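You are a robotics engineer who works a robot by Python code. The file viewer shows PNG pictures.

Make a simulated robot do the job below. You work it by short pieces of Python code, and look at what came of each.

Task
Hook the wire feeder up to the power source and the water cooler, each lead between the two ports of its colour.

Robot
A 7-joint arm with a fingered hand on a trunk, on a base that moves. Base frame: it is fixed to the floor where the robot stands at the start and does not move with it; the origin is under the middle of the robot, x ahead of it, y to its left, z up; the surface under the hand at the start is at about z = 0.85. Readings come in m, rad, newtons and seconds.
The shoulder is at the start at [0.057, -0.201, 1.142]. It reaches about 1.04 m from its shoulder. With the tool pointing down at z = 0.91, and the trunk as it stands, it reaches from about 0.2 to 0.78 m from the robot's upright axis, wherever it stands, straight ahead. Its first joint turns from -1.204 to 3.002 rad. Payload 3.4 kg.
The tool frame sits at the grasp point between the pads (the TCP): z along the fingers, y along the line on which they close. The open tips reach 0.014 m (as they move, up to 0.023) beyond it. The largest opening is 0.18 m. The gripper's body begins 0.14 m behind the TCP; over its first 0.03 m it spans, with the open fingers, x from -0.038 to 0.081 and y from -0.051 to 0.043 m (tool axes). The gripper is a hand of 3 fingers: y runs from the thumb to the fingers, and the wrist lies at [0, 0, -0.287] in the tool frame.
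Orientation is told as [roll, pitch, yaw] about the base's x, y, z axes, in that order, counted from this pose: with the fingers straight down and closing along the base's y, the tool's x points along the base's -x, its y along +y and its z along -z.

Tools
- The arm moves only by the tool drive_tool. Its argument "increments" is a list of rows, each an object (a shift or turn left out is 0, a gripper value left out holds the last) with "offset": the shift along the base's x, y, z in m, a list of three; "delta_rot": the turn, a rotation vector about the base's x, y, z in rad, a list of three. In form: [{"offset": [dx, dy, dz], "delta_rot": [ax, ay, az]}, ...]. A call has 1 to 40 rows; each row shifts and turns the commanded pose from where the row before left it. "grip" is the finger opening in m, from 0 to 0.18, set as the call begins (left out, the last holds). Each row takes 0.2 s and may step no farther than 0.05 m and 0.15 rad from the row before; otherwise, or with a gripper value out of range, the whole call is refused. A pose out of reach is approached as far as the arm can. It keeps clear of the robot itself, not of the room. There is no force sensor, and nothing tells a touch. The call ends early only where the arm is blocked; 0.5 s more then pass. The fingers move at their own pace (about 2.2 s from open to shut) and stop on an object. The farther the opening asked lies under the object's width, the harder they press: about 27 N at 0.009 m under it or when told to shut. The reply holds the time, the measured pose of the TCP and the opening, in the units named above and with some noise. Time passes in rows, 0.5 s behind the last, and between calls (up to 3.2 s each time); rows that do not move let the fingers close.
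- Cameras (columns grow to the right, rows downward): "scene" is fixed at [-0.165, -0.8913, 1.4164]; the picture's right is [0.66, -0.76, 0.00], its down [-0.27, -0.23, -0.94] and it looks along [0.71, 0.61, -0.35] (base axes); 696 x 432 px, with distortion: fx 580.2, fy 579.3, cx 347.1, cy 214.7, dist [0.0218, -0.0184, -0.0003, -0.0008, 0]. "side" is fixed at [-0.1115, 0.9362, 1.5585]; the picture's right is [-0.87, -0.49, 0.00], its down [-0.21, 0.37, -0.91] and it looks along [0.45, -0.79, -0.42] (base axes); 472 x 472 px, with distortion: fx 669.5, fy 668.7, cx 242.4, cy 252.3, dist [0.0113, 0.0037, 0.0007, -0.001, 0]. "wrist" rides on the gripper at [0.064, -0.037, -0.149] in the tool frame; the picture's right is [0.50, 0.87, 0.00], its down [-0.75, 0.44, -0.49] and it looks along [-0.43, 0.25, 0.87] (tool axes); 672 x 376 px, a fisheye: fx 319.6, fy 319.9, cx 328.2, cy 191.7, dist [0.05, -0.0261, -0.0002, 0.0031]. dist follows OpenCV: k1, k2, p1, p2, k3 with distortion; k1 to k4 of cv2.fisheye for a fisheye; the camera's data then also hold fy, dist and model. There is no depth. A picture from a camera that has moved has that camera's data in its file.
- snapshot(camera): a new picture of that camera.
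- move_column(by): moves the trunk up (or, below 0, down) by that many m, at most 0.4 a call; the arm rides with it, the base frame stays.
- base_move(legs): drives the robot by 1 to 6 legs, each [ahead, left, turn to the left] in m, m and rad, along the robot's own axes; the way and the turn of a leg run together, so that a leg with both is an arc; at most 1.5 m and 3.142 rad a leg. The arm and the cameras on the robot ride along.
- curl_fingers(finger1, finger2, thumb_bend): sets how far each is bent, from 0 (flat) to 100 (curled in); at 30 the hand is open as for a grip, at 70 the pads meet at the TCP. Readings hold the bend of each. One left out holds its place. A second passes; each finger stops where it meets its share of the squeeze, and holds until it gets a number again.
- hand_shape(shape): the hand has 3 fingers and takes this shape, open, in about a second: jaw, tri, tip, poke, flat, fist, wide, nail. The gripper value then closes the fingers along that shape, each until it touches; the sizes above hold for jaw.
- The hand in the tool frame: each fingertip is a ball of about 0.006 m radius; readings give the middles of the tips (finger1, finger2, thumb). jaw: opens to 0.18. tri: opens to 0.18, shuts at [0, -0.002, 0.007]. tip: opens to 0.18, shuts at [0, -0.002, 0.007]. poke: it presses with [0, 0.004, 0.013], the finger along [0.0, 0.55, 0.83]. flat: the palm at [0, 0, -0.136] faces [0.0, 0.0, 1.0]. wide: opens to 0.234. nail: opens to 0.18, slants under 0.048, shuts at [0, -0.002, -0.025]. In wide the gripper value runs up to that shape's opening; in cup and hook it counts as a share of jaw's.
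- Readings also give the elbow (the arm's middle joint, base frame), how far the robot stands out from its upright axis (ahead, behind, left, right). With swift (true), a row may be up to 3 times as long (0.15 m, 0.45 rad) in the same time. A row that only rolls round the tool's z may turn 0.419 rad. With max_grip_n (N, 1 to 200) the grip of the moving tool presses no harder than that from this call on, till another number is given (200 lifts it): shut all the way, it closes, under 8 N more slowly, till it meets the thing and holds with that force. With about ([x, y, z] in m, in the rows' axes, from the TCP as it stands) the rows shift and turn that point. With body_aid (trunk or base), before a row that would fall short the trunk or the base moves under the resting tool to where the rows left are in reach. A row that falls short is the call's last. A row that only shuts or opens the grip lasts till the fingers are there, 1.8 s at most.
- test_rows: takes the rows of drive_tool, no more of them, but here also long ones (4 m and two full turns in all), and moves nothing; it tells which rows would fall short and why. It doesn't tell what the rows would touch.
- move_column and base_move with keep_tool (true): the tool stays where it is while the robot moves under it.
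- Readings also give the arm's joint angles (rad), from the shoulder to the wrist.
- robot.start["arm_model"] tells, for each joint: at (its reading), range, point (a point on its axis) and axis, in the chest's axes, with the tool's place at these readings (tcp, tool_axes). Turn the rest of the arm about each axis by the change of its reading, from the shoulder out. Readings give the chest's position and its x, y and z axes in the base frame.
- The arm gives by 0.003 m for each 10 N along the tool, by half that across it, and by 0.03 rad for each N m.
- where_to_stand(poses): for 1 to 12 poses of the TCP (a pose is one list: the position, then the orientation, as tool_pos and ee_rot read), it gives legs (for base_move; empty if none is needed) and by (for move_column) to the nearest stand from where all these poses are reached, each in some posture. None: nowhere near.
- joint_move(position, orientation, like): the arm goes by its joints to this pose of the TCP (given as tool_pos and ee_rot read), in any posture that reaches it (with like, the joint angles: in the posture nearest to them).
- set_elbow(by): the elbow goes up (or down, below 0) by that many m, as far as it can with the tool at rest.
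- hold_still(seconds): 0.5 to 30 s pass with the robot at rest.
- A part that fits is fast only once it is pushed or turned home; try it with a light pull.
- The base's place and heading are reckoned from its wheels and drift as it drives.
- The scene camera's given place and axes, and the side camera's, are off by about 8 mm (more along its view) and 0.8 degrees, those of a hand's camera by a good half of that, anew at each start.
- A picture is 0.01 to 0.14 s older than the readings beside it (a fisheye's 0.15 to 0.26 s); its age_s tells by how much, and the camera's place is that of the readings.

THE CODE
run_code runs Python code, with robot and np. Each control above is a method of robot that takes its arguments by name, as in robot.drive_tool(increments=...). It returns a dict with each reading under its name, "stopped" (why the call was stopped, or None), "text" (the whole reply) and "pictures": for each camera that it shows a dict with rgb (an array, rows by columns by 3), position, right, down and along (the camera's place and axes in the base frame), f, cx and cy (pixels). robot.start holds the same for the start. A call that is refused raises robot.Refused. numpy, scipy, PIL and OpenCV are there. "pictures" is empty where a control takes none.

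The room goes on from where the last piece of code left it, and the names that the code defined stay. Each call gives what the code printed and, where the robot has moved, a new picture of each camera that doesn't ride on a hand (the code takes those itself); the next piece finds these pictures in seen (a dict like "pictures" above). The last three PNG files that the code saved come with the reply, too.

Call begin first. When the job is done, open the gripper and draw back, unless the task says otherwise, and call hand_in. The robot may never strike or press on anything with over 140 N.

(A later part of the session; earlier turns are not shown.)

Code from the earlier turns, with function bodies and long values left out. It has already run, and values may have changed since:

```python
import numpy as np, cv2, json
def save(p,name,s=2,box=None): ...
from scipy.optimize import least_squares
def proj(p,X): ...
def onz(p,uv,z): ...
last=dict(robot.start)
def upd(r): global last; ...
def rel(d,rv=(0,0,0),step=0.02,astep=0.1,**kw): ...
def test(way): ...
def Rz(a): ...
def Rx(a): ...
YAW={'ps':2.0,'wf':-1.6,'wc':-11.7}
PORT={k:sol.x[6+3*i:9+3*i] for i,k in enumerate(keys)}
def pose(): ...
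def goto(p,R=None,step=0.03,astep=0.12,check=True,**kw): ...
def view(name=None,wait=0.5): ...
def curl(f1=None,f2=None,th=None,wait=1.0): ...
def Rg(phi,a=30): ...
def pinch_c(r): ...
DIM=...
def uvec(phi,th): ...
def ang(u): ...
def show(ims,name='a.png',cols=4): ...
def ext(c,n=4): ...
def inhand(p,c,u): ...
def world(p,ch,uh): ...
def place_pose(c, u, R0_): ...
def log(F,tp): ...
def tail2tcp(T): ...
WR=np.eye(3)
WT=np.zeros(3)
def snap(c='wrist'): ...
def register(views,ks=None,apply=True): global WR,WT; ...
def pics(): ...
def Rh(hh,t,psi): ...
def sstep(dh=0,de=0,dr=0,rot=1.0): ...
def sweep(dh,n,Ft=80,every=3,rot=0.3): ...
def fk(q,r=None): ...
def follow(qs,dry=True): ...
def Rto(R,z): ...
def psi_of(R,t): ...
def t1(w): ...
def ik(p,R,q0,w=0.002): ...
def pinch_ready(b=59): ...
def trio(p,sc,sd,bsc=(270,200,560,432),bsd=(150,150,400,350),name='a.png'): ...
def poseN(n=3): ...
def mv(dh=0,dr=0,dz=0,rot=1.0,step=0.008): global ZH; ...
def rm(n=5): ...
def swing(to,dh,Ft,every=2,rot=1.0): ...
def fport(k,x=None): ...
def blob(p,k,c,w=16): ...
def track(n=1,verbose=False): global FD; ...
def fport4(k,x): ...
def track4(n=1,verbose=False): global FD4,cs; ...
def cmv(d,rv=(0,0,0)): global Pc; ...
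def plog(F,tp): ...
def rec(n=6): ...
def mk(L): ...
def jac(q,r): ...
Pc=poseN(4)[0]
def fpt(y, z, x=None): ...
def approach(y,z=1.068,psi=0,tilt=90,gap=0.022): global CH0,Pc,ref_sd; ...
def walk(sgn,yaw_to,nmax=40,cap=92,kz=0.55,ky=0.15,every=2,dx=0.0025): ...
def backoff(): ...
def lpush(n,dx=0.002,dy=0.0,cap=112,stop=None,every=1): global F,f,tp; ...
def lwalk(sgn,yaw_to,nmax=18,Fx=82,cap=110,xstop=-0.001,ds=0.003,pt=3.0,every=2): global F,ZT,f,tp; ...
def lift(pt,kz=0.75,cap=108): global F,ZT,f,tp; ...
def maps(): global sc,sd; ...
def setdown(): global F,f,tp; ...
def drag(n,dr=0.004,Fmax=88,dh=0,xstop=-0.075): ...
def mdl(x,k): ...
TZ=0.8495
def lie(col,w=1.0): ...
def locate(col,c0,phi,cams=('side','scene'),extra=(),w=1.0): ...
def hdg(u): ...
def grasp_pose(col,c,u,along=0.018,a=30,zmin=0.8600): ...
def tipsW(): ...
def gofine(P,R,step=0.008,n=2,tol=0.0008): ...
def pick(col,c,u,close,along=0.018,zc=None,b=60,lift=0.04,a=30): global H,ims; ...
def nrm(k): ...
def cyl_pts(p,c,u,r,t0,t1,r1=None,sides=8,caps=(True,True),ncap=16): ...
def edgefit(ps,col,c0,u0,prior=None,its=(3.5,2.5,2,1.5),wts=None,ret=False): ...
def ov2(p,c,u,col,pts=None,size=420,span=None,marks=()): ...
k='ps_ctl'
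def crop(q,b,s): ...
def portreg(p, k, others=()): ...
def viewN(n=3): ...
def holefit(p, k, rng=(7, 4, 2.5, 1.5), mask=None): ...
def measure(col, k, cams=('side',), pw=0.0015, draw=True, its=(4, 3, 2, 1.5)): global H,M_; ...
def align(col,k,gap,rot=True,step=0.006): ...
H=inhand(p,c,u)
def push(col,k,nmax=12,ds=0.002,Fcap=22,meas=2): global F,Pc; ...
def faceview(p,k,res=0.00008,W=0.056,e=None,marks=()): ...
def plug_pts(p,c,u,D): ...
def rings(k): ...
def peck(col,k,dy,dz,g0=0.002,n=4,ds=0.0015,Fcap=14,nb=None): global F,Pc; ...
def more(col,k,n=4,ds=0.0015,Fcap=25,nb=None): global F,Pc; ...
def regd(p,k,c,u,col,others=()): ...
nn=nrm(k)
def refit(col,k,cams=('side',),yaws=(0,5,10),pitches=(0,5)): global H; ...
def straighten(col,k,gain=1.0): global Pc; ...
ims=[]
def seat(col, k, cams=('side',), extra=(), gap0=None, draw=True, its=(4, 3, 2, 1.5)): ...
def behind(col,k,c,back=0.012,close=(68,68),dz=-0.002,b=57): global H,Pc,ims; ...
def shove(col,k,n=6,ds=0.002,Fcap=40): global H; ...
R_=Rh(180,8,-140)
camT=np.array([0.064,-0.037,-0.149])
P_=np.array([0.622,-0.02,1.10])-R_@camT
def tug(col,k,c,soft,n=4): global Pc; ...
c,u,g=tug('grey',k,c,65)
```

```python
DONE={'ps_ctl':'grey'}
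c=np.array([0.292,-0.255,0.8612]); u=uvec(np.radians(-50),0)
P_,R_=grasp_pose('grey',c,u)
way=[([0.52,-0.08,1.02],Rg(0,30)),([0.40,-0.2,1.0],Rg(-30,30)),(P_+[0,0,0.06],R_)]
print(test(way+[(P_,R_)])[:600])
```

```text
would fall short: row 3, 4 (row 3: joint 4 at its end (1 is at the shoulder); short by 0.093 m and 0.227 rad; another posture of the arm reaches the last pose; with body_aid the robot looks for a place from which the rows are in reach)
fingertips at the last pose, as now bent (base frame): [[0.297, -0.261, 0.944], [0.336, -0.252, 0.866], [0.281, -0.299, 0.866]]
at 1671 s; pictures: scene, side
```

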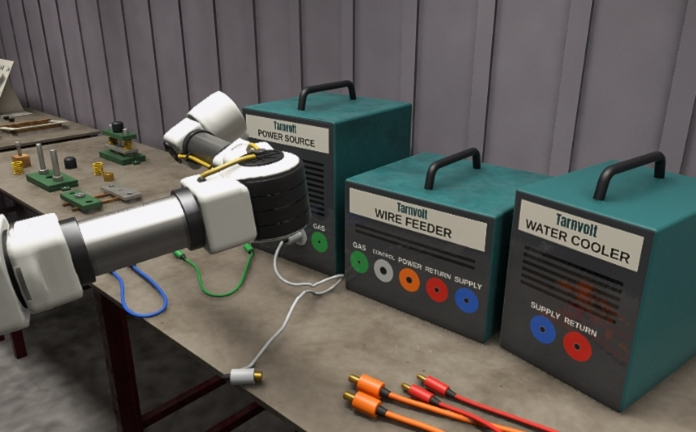

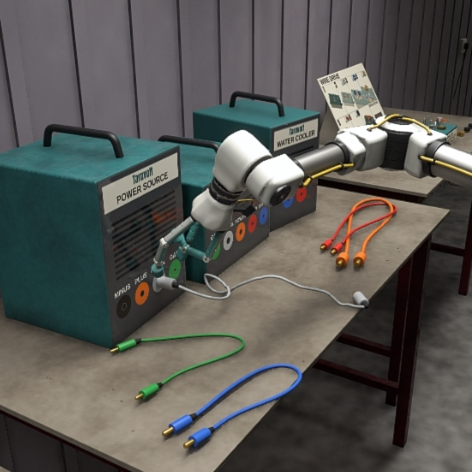

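```python
goto([0.52,-0.12,1.02],Rg(0,30),step=0.02)
upd(robot.base_move(legs=[[-0.125,0,0]],keep_tool=True)); print(last['robot x, y, heading'])
def rereg(way):
    global WR,WT
    vs=[]
    for P_,R_ in way:
        goto(P_,R_,step=0.025); vs.append(viewN(2))
    O=[]
    for p in vs:
        for kk in PORT:
            uv=proj(p,PORT[kk])
            if not(25<uv[0]<647 and 20<uv[1]<356) or np.linalg.norm(PORT[kk]-p['position'])>0.36: continue
            e,m=holefit(p,kk,rng=(9,5,3,2))
            if m>=(30 if kk not in DONE else 18): O.append((p,kk,uv+e))
    c0=np.array([0.6,-0.3,0.9])
    def f(x):
        Rr=Rz(np.degrees(x[3])); return np.r_[np.concatenate([(proj(p,Rr.T@(PORT[k]-c0-x[:3])+c0)-uv)/1.0 for p,k,uv in O]),x[2]/0.001,x[3]/0.008,x[:2]/0.01]
    so=least_squares(f,np.zeros(4),x_scale=0.001,loss='soft_l1'); x=so.x; Rr=Rz(np.degrees(x[3])); x[2]=0
    print('rereg',len(O),sorted({k for _,k,_ in O}),(x*1000).round(1),'rms',np.sqrt(np.mean(so.fun[:-4]**2)).round(2)); WT=Rr@(WT-c0)+c0+x[:3]; WR=Rr@WR
rereg([([0.52,-0.12,1.0],Rg(0,40)),([0.52,-0.26,1.0],Rg(0,40)),([0.51,-0.40,1.0],Rg(0,40))])
P_,R_=grasp_pose('grey',c,u)
way=[([0.40,-0.28,1.0],Rg(-30,30)),(P_+[0,0,0.06],R_)]
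print(t1(way+[(P_,R_)]))
for w in way: goto(*w,step=0.025)
c,u=locate('grey',c,-50,cams=('side',),w=0.3)
```

```text
[-0.2695, -0.0328, 0.004]
goto err [0.0014 0.0012 0.0034] 0.006 None
rereg 8 ['ps_gas', 'wf_ctl', 'wf_gas', 'wf_pow', 'wf_ret', 'wf_sup'] [0.2 1.  0.  0.5] rms 0.56
every row is in reach
plug [ 0.286  -0.2624  0.8616] [-47.   -1.7]
at 1686 s; pictures: scene, side, a.png, b.png
```

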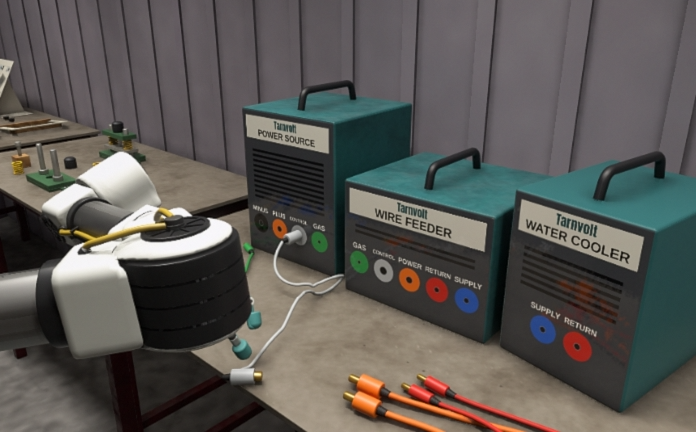

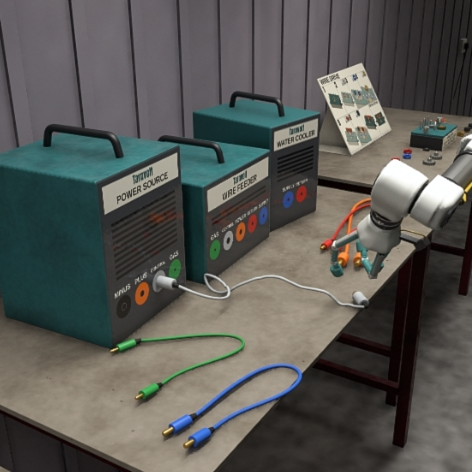

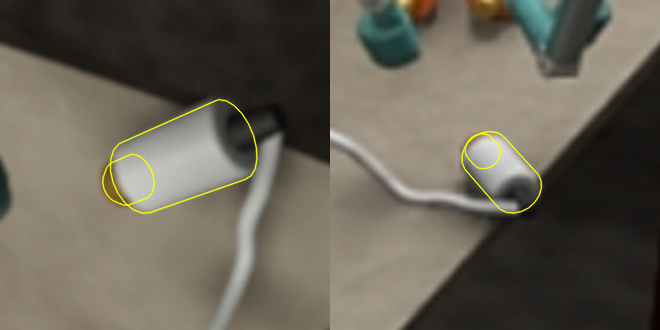

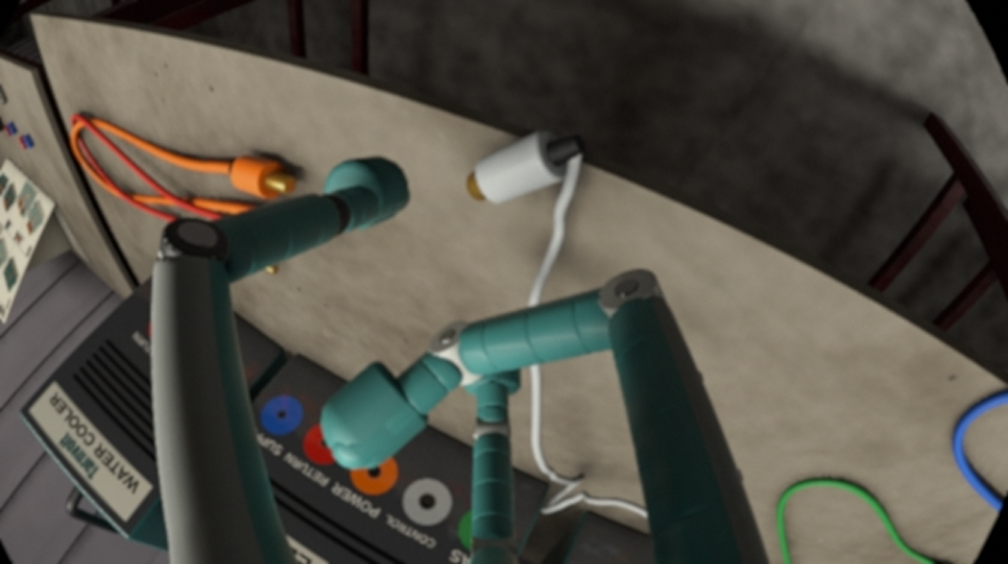

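```python
def check2(col,cams=('side',),its=(7,5,4,3,2,1.5),pw=0.004):
    global H
    p=viewN(2); ps=[p]+[ext(cn,3) for cn in cams]; c0,u0=world(p,*H); D=DIM[col]; best=None
    for dy in (0,10,-10):
        u1=Rz(dy)@u0; c1=c0+0.015*(u0-u1)
        c,u,data=edgefit(ps,col,c1,u1,prior=lambda c,u:np.r_[(c-c1)/pw,(u-u1)/0.15],its=its,ret=True)
        s_=sum(((abs(((proj(d[0],plug_pts(d[0],c,u,D)[0])-d[1])*d[2]).sum(1))<0.6)&d[3]).sum() for d in data)
        if best is None or s_>best[0]: best=(s_,c,u,data)
    s_,c,u,data=best; H=inhand(p,c,u); print('score',s_,'c',c.round(4),'ang',ang(u),'hand',(H[0]*1e3).round(1),H[1].round(3),'tips',(np.array(last['fingertips'][1:])*1e3).round().tolist(),last['bend'])
    ims.extend(ov2(d[0],c,u,col,d[1][d[3]],size=330,span=130 if d[0]['model']=='fisheye' else 60) for d in data)
    return p,c,u
def pick(col,c,u,close,along=0.018,zc=None,b=60,lift=(0,0,0.04),a=30,cams=('side',)):
    global H,ims
    c=c.copy(); u=np.array([u[0],u[1],0]); u/=np.linalg.norm(u); c[2]=TZ+DIM[col]['r'] if zc is None else zc
    P_,R_=grasp_pose(col,c,u,along,a)
    goto(P_+[0,0,0.025],R_,step=0.012); curl(None,b,b,wait=0.5)
    T=P_+np.array(last['fingertips'])@R_.T; P_[2]+=max(0,0.8598-T[1:,2].min())
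    goto(P_+[0,0,0.006],R_,step=0.006); gofine(P_,R_,step=0.004)
    p0=view(); print('tips',tipsW()[1:].round(4).tolist())
    curl(None,*close); p1=view()
    rel(lift,step=0.008)
    H=inhand(p1,c-0.004*u,u); ims=[ov2(p0,c,u,col,size=330,span=130),ov2(p1,c,u,col,size=330,span=130)]
    p,c,u=check2(col,cams); show(ims,'a.png',4); save(p,'b.png',1.5)
    return p,c,u
p,c,u=pick('grey',c,u,(67,67),along=0.017,lift=(0.015,0,0.045))
```

```text
tips [[0.318, -0.2604, 0.8626], [0.2812, -0.2944, 0.8623]]
score 43 c [ 0.3036 -0.2564  0.9073] ang [-52.5  -1.1] hand [ 3.7  9.  -4.9] [-0.692 -0.507  0.514] tips [[-23.0, 7.0, 11.0], [-0.0, -11.0, 7.0]] [100.0, 62.0, 67.0]
at 1698 s; pictures: scene, side, a.png, b.png
```

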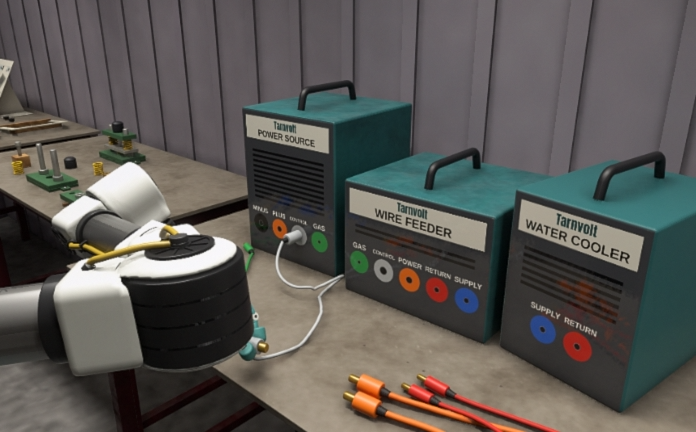

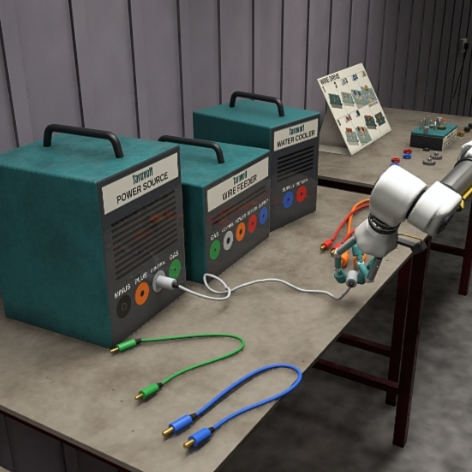

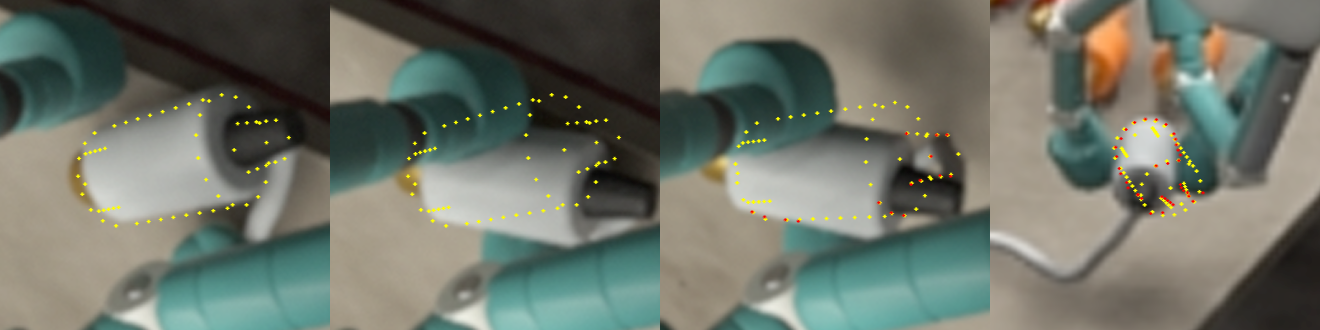

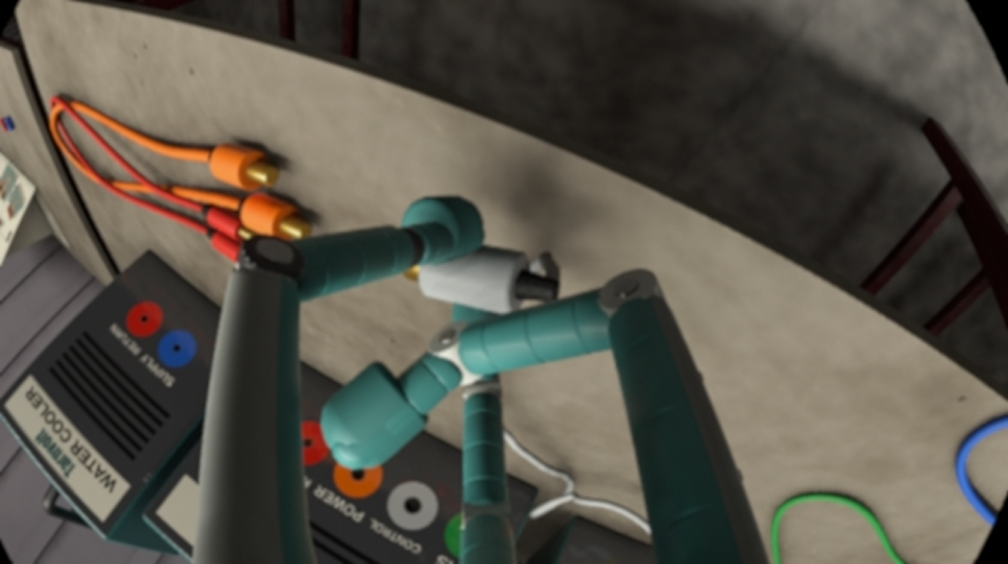

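```python
import inspect
def check3(col,c0,u0,yaws=(0,-12,-24,12),pitches=(0,),cams=('side',),its=(7,5,4,3,2,1.5),pw=0.005,piv=0.018):
    global H
    p=viewN(2); ps=[p]+[ext(cn,3) for cn in cams]; D=DIM[col]; best=None
    for dy in yaws:
      for pt in pitches:
        u1=uvec(np.radians(hdg(u0)+dy),np.arcsin(u0[2])+np.radians(pt)); c1=c0+piv*(u0-u1)
        c,u,data=edgefit(ps,col,c1,u1,prior=lambda c,u:np.r_[(c-c1)/pw,(u-u1)/0.15],its=its,ret=True)
        s_=sum(((abs(((proj(d[0],plug_pts(d[0],c,u,D)[0])-d[1])*d[2]).sum(1))<0.6)&d[3]).sum() for d in data)
        print(dy,pt,s_,c.round(4),ang(u))
        if best is None or s_>best[0]: best=(s_,c,u,data)
    s_,c,u,data=best; H=inhand(p,c,u); print('score',s_,'c',c.round(4),'ang',ang(u),'hand',(H[0]*1e3).round(1),H[1].round(3),'tips',(np.array(last['fingertips'][1:])*1e3).round().tolist(),last['bend'])
    ims.extend(ov2(d[0],c,u,col,d[1][d[3]],size=500,span=130 if d[0]['model']=='fisheye' else 60) for d in data)
    return p,c,u
tp,tR=pose(); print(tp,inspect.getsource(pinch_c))
G=tp+tR@pinch_c(0.0117); u0=uvec(np.radians(-47),0); ims=[]
p,c,u=check3('grey',G-0.018*u0,u0,yaws=(-10,-20,-30,-40),pitches=(0,-12,12))
show(ims,'a.png',2); save(p,'b.png',1.5)
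```

```text
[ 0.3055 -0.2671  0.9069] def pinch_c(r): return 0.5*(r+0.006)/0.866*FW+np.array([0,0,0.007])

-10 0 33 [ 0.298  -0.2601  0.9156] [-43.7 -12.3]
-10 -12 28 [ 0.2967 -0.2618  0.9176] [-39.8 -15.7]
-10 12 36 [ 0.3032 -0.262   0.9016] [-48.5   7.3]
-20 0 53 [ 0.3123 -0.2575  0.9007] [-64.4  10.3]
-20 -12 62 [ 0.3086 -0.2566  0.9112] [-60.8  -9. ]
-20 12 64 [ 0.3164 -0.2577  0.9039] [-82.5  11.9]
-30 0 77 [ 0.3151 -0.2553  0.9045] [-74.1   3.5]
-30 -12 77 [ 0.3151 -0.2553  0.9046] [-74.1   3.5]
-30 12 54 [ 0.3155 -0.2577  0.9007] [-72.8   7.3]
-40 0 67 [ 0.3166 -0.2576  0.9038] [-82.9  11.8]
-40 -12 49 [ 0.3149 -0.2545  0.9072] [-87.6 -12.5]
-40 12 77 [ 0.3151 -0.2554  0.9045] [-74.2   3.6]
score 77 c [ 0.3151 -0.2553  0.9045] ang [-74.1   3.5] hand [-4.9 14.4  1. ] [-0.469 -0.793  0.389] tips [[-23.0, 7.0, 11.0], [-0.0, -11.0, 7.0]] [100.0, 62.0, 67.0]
at 1699 s; pictures: scene, side, a.png, b.png
```

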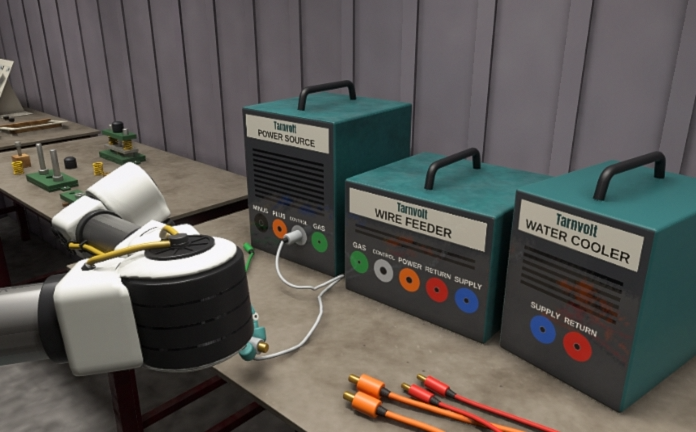

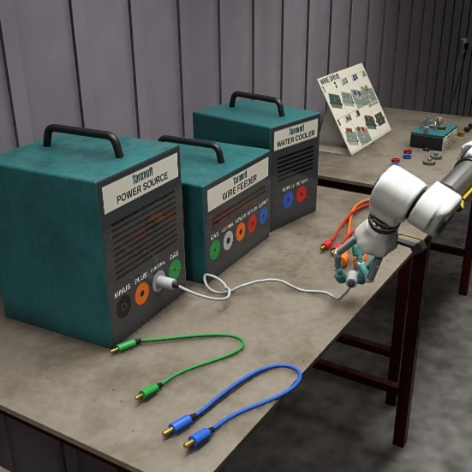

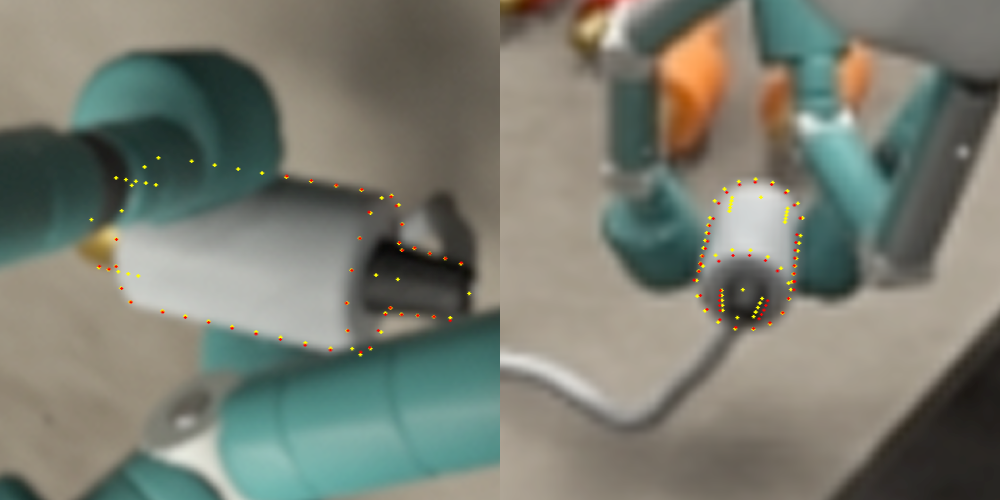

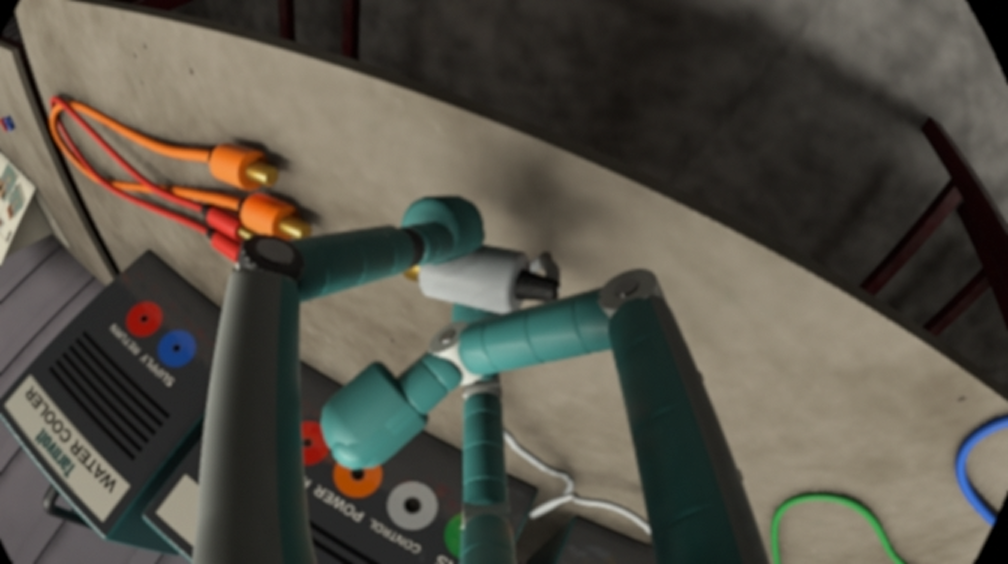

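```python
tp,tR=pose()
ud=uvec(np.radians(-50),0); P_,R_=place_pose(np.array([0.41,-0.27,TZ+0.0117]),ud,Rg(-23,30))
T=P_+np.array(last['fingertips'])@R_.T; print(P_,T.round(4))
P_[2]+=max(0,0.8598-T[1:,2].min())
goto(P_+[0,0,0.035],R_,step=0.015,astep=0.08)
c,u=world(view(),*H); ims=[]
p,c,u=check3('grey',c,u,yaws=(0,-10,10))
show(ims,'a.png',2); save(p,'b.png',1.5)
```

```text
[ 0.4061 -0.2846  0.863 ] [[ 0.4127 -0.2899  0.9458]
 [ 0.4311 -0.276   0.8612]
 [ 0.4102 -0.2965  0.8589]]
0 0 75 [ 0.4074 -0.2695  0.898 ] [-49.7  -1.5]
-10 0 75 [ 0.4075 -0.2695  0.8979] [-49.8  -1.5]
10 0 66 [ 0.4077 -0.2697  0.8971] [-55.9  -1.8]
score 75 c [ 0.4074 -0.2695  0.898 ] ang [-49.7  -1.5] hand [-4.2 14.2 -1.2] [-0.461 -0.785  0.414] tips [[-23.0, 7.0, 11.0], [-0.0, -11.0, 7.0]] [100.0, 62.0, 67.0]
at 1702 s; pictures: scene, side, a.png, b.png
```

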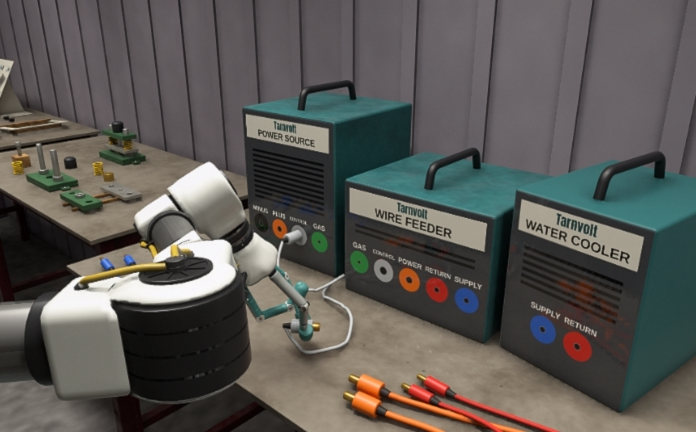

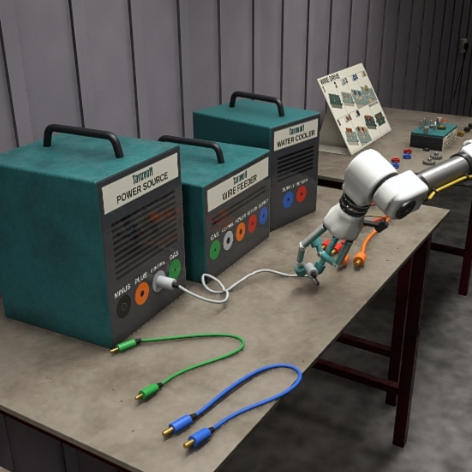

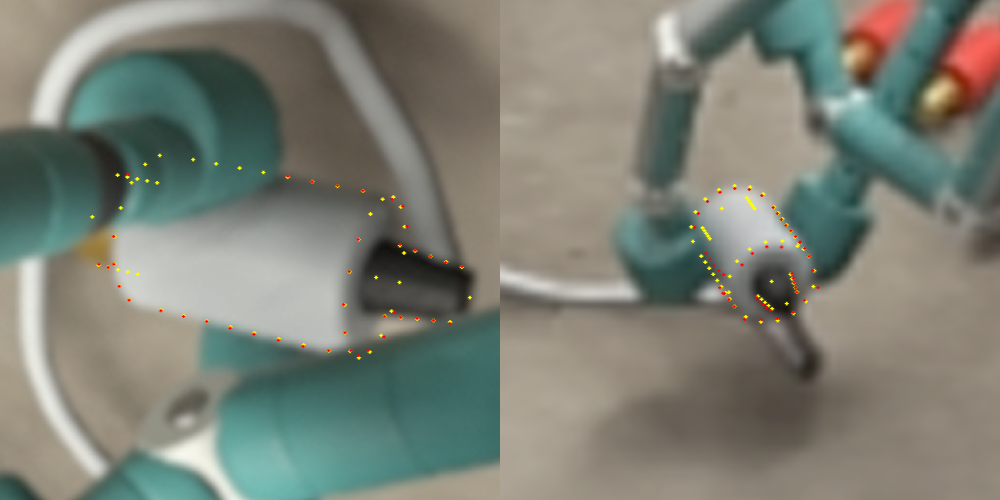

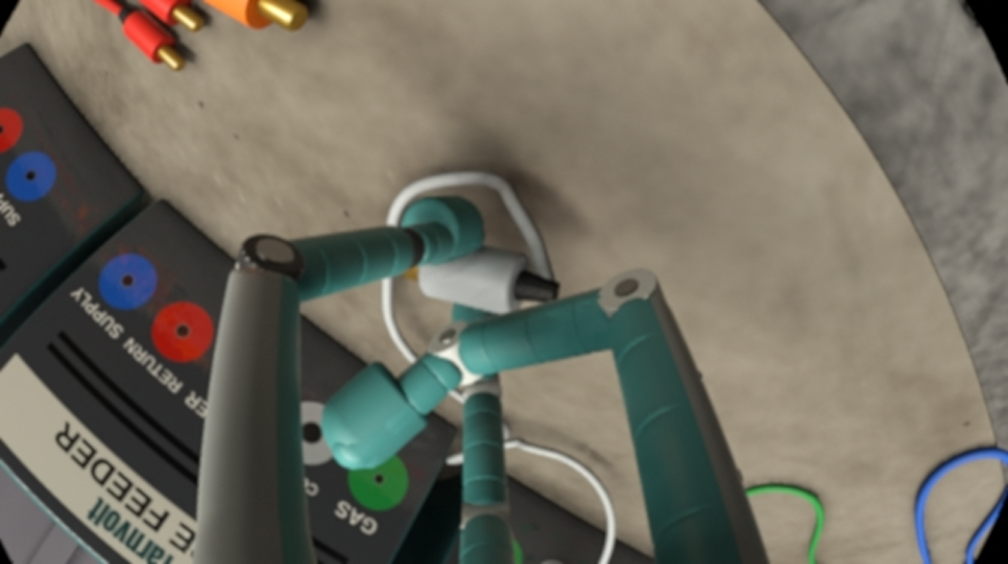

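```python
ud=uvec(np.radians(-80),0); P_,R_=place_pose(np.array([0.335,-0.275,TZ+0.0117]),ud,Rg(-53,30))
T=P_+np.array(last['fingertips'])@R_.T; print(P_,T.round(4))
P_[2]+=max(0,0.8598-T[1:,2].min())
goto(P_+[0,0,0.03],R_,step=0.015,astep=0.08)
c,u=world(view(),*H); ims=[]
p,c,u=check3('grey',c,u,yaws=(0,-10,10))
show(ims,'a.png',2); save(p,'b.png',1.5)
```

```text
[ 0.3256 -0.2865  0.8615] [[ 0.3283 -0.2921  0.9445]
 [ 0.3516 -0.2916  0.86  ]
 [ 0.3232 -0.2989  0.8578]]
0 0 43 [ 0.3366 -0.271   0.8968] [-89.4   0.1]
-10 0 45 [ 0.3382 -0.2738  0.895 ] [-87.2   2. ]
10 0 46 [ 0.3293 -0.27    0.9008] [-70.1  -4.2]
score 46 c [ 0.3293 -0.27    0.9008] ang [-70.1  -4.2] hand [-0.5 13.6 -8.7] [-0.56  -0.657  0.505] tips [[-28.0, 1.0, 12.0], [-1.0, -4.0, 5.0]] [100.0, 61.0, 69.0]
at 1705 s; pictures: scene, side, a.png, b.png
```

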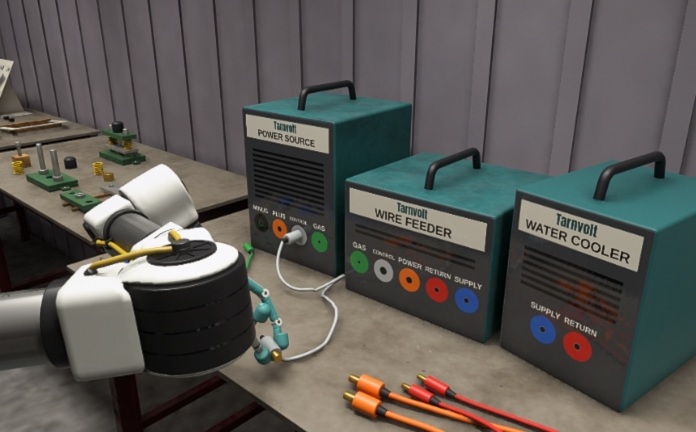

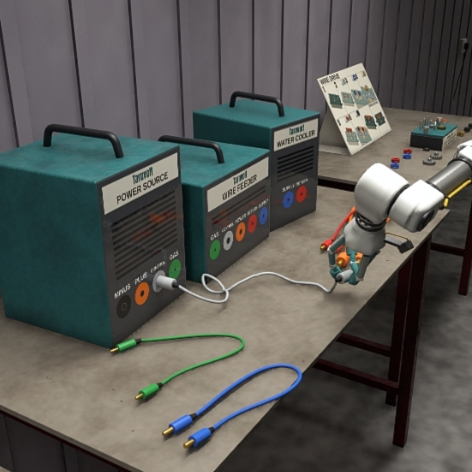

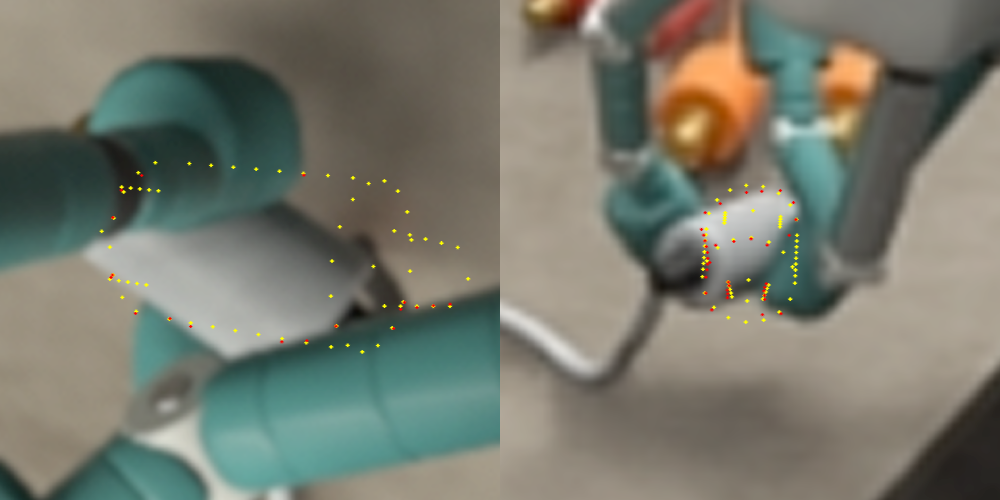

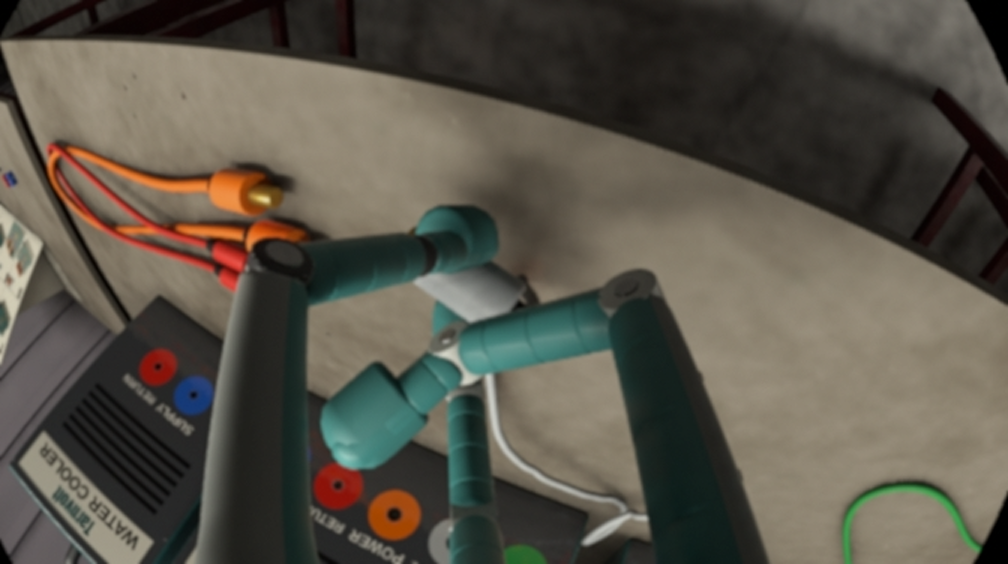

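```python
print(tipsW())
dz=0.8605-tipsW()[1:,2].min()
rel([0.012,0,dz],step=0.006)
p1=view(); print(tipsW(),last['bend'])
curl(None,56,56); p2=view()
rel([0,0,0.03],step=0.008); p3=view()
show([crop(q,(200,80,460,280),2) for q in (p1,p2,p3)],'a.png',3); save(p3,'b.png',1.5)
```

```text
[[ 0.3286 -0.2909  0.9788]
 [ 0.3531 -0.2976  0.8971]
 [ 0.3257 -0.2907  0.8929]]
[[ 0.3404 -0.2902  0.9444]
 [ 0.365  -0.2969  0.8627]
 [ 0.3376 -0.2901  0.8585]] [100.0, 61.0, 69.0]
at 1712 s; pictures: scene, side, a.png, b.png
```

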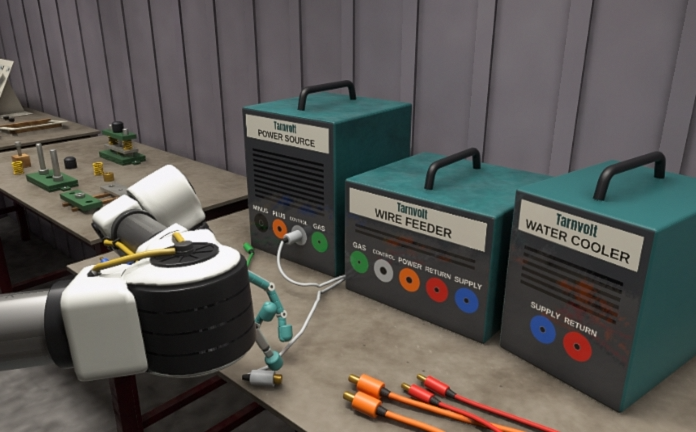

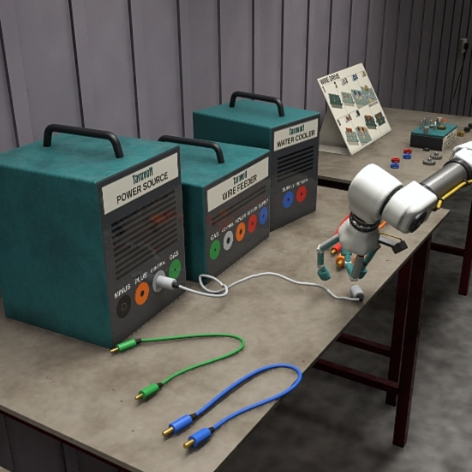

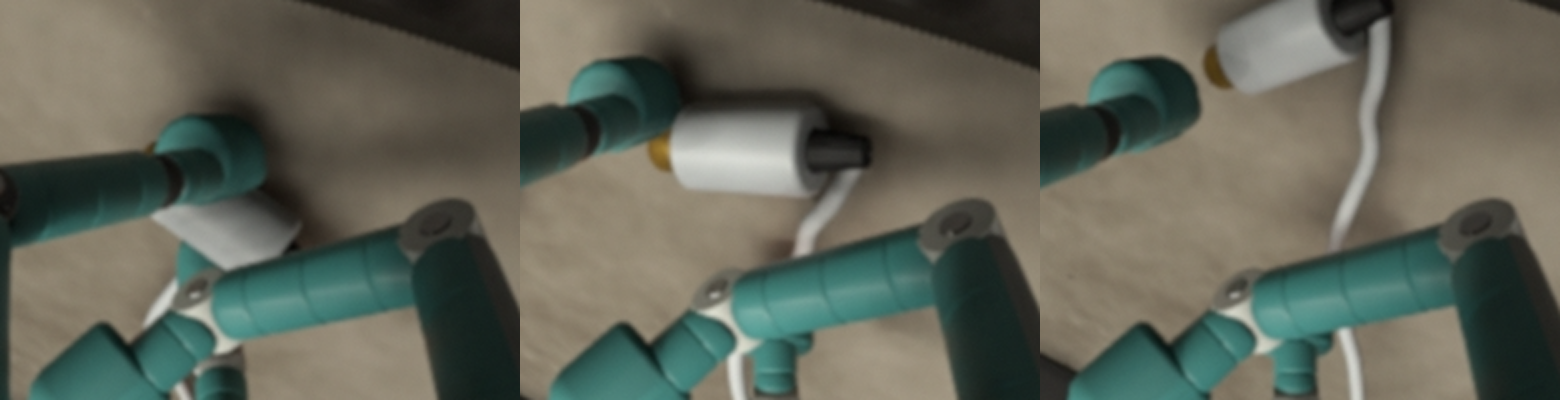

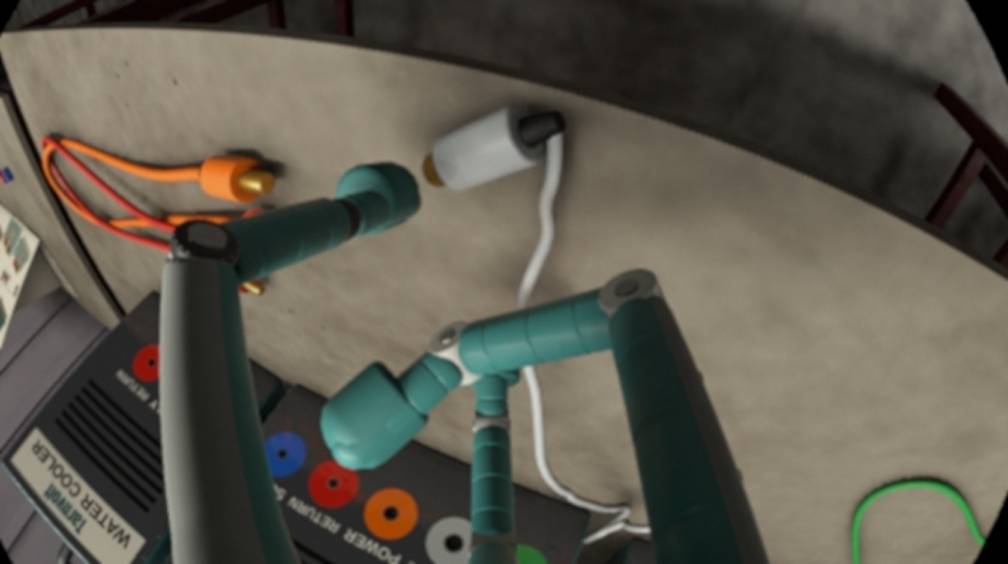

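```python
p=view(); uv=np.array([[520,140],[440,165]])/1.5
X=[onz(p,a,TZ+0.0117) for a in uv]; print(X,hdg(X[1]-X[0]))
c,u=locate('grey',X[0],hdg(X[1]-X[0]),cams=('side','scene'))
```

```text
[array([ 0.3075, -0.2882,  0.8612]), array([ 0.3278, -0.321 ,  0.8612])] -58.185220109670574
plug [ 0.2999 -0.2845  0.8712] [-52.4  -7.2]
at 1713 s; pictures: scene, side, a.png, b.png
```

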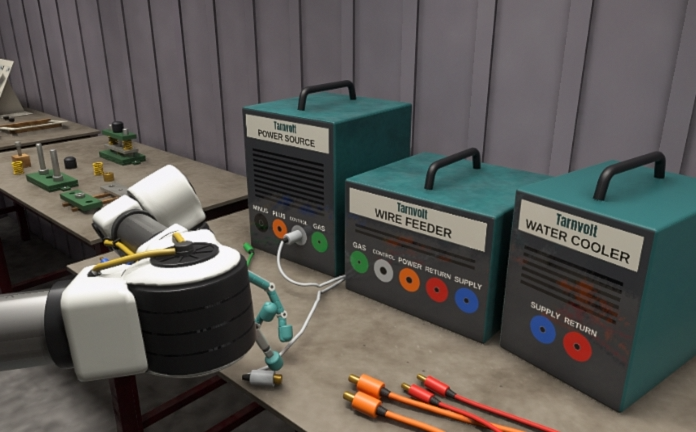

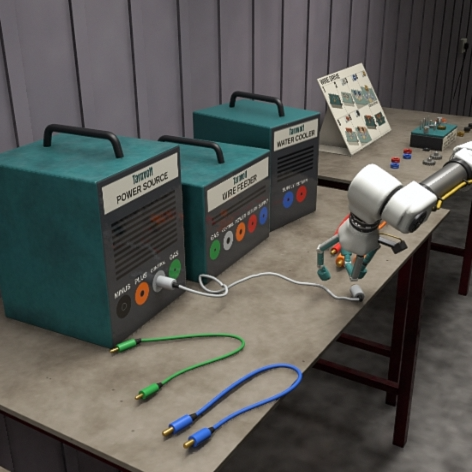

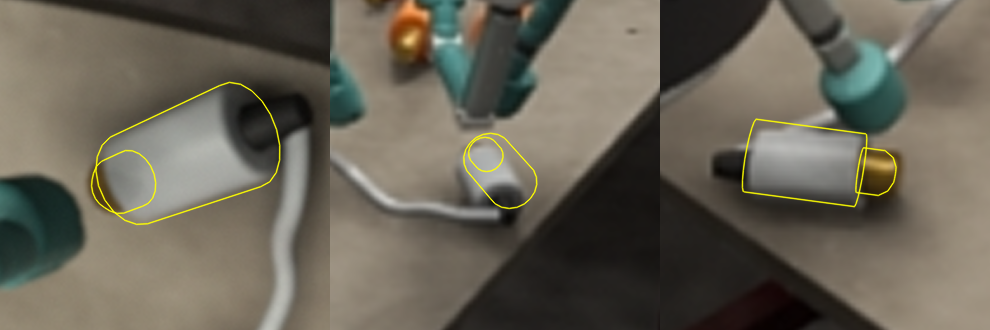

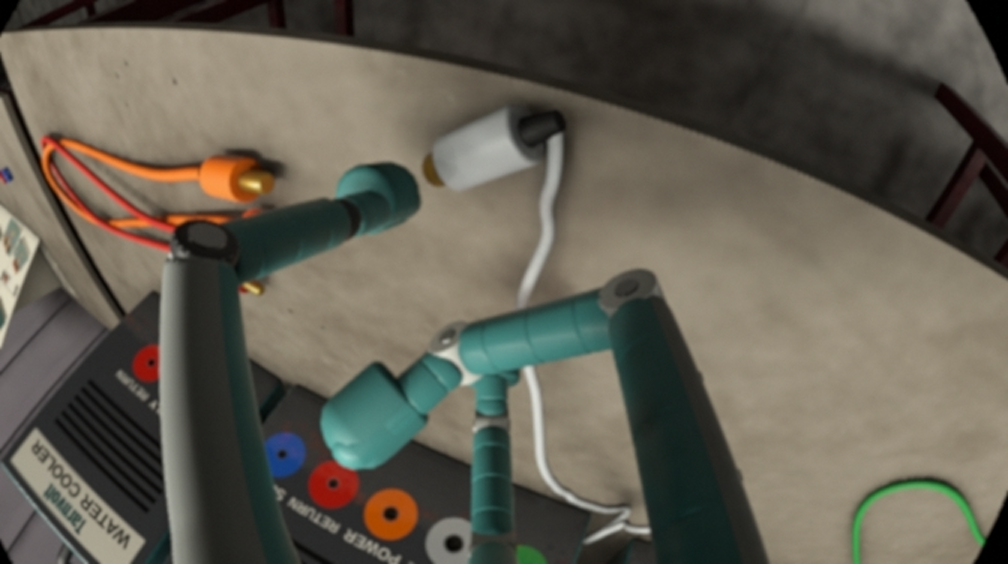

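```python
def locate2(col,c0,u0,cams=('side',),extra=(),yaws=(0,8,-8),w=1.0,its=(7,5,4,3,2,1.5)):
    global ims
    p=viewN(2); ps=[p]+list(extra)+[ext(cn,3) for cn in cams]; D=DIM[col]; best=None; z=TZ+D['r']
    for dy in yaws:
        u1=uvec(np.radians(hdg(u0)+dy),0); c1=c0+0.018*(u0-u1); c1[2]=z
        c,u,data=edgefit(ps,col,c1,u1,prior=lambda c,u:np.r_[(c-c1)[:2]/0.008,(c[2]-z)/0.001*w,u[2]/0.03*w],its=its,ret=True)
        s_=sum(((abs(((proj(d[0],plug_pts(d[0],c,u,D)[0])-d[1])*d[2]).sum(1))<0.6)&d[3]).sum() for d in data)
        print(dy,s_,c.round(4),ang(u))
        if best is None or s_>best[0]: best=(s_,c,u,data)
    s_,c,u,data=best
    ims=[ov2(d[0],c,u,col,d[1][d[3]],size=400,span=130 if d[0]['model']=='fisheye' else 60) for d in data]; show(ims,'a.png',4); save(p,'b.png',1.5)
    return c,u
c0=np.array([0.306,-0.287,TZ+0.0117]); u0=uvec(np.radians(-56),0)
P_,R_=grasp_pose('grey',c0,u0); pA=p
goto(P_+[0,0,0.035],R_,step=0.012)
c,u=locate2('grey',c0,u0,cams=('side',),extra=(pA,))
```

```text
0 115 [ 0.3042 -0.2863  0.8595] [-53.4   0.3]
8 115 [ 0.3042 -0.2863  0.8595] [-53.5   0.3]
-8 115 [ 0.3042 -0.2863  0.8595] [-53.5   0.3]
at 1714 s; pictures: scene, side, a.png, b.png
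```

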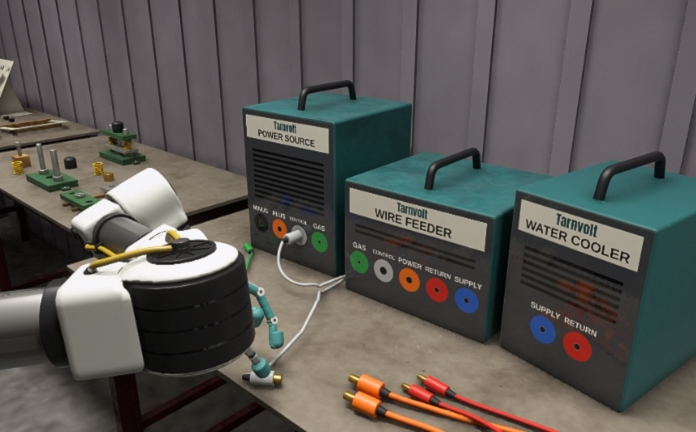

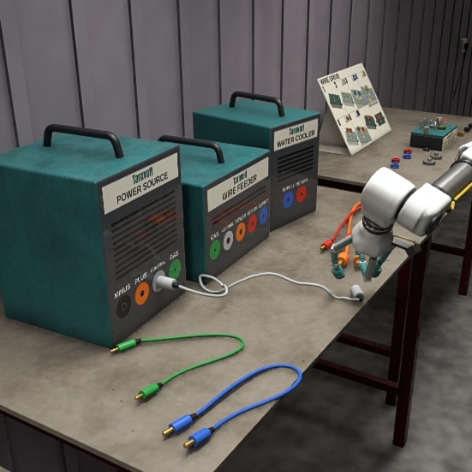

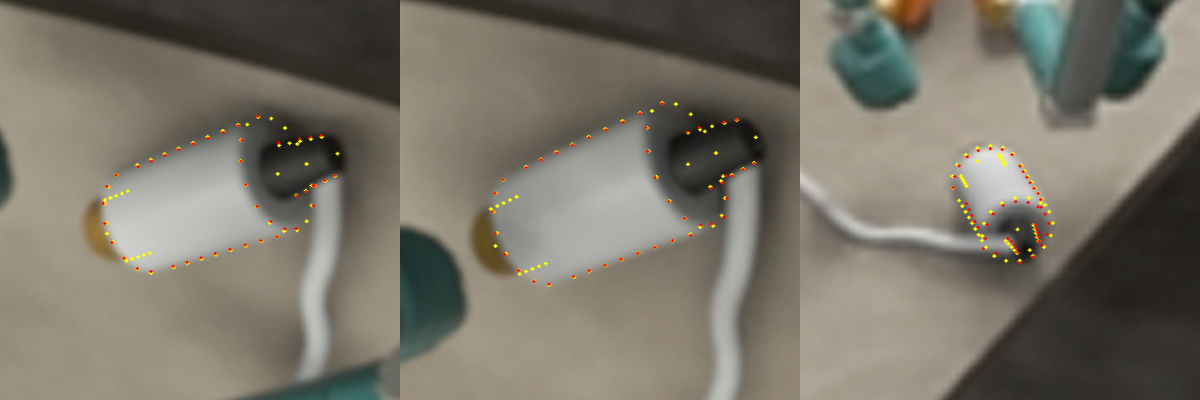

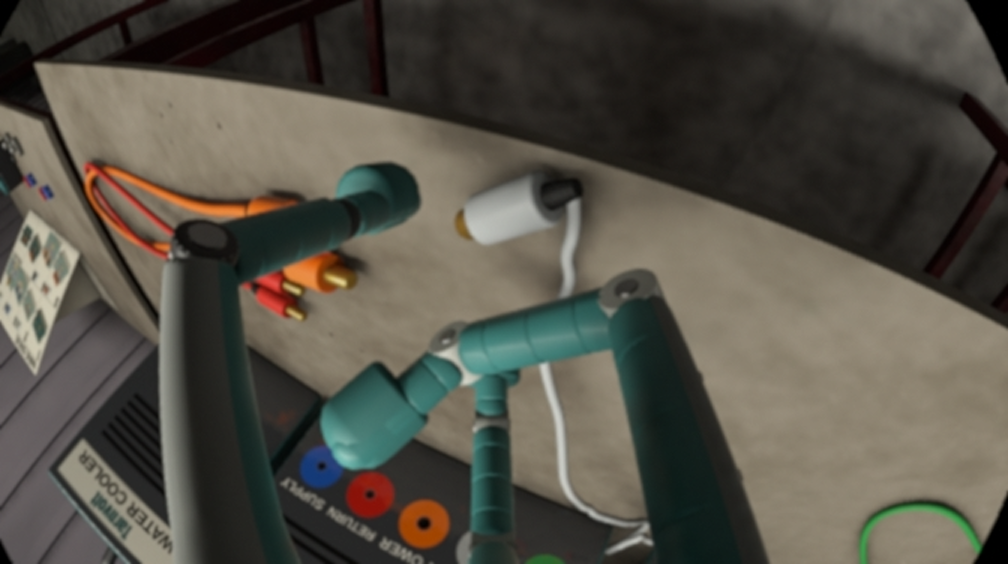

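```python
def pick(col,c,u,close,along=0.018,zc=None,b=60,lift=(0,0,0.04),a=30,cams=('side',)):
    global H,ims
    c=c.copy(); u=np.array([u[0],u[1],0]); u/=np.linalg.norm(u); c[2]=TZ+DIM[col]['r'] if zc is None else zc
    P_,R_=grasp_pose(col,c,u,along,a)
    goto(P_+[0,0,0.025],R_,step=0.012); curl(None,b,b,wait=0.5)
    T=P_+np.array(last['fingertips'])@R_.T; P_[2]+=max(0,0.8598-T[1:,2].min())
    goto(P_+[0,0,0.006],R_,step=0.006); gofine(P_,R_,step=0.004)
    p0=view(); print('tips',tipsW()[1:].round(4).tolist())
    curl(None,*close); p1=view(); print('closed',(np.array(last['fingertips'][1:])*1e3).round().tolist(),last['bend'])
    rel(lift,step=0.008)
    H=inhand(p1,c-0.004*u,u); ims=[ov2(p0,c,u,col,size=400,span=130),ov2(p1,c,u,col,size=400,span=130)]
    c0,u0=world(view(),*H)
    p,c,u=check3(col,c0,u0,yaws=(0,12,-12,-24),cams=cams); ims=[cv2.resize(i,(400,400)) for i in ims]; show(ims,'a.png',4); save(p,'b.png',1.5)
    return p,c,u
p,c,u=pick('grey',c,u,(73,71),along=0.017,lift=(0.005,0,0.04))
```

```text
goto err [-0.0015 -0.0021 -0.0018] 0.004 None
tips [[0.3382, -0.2885, 0.8642], [0.2969, -0.3183, 0.8643]]
closed [[-12.0, 11.0, 6.0], [-1.0, -18.0, 10.0]] [100.0, 66.0, 67.0]
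0 0 70 [ 0.3047 -0.2848  0.8959] [-39.4   2. ]
12 0 70 [ 0.3047 -0.2848  0.8959] [-39.4   2. ]
-12 0 53 [ 0.3076 -0.2808  0.8982] [-49.6  -1.5]
-24 0 38 [ 0.3133 -0.2787  0.9015] [-79.5  -5. ]
score 70 c [ 0.3047 -0.2848  0.8959] ang [-39.4   2. ] hand [9.8 2.6 2.7] [-0.863 -0.223  0.452] tips [[-10.0, 12.0, 6.0], [0.0, -17.0, 9.0]] [100.0, 66.0, 68.0]
at 1726 s; pictures: scene, side, a.png, b.png
```

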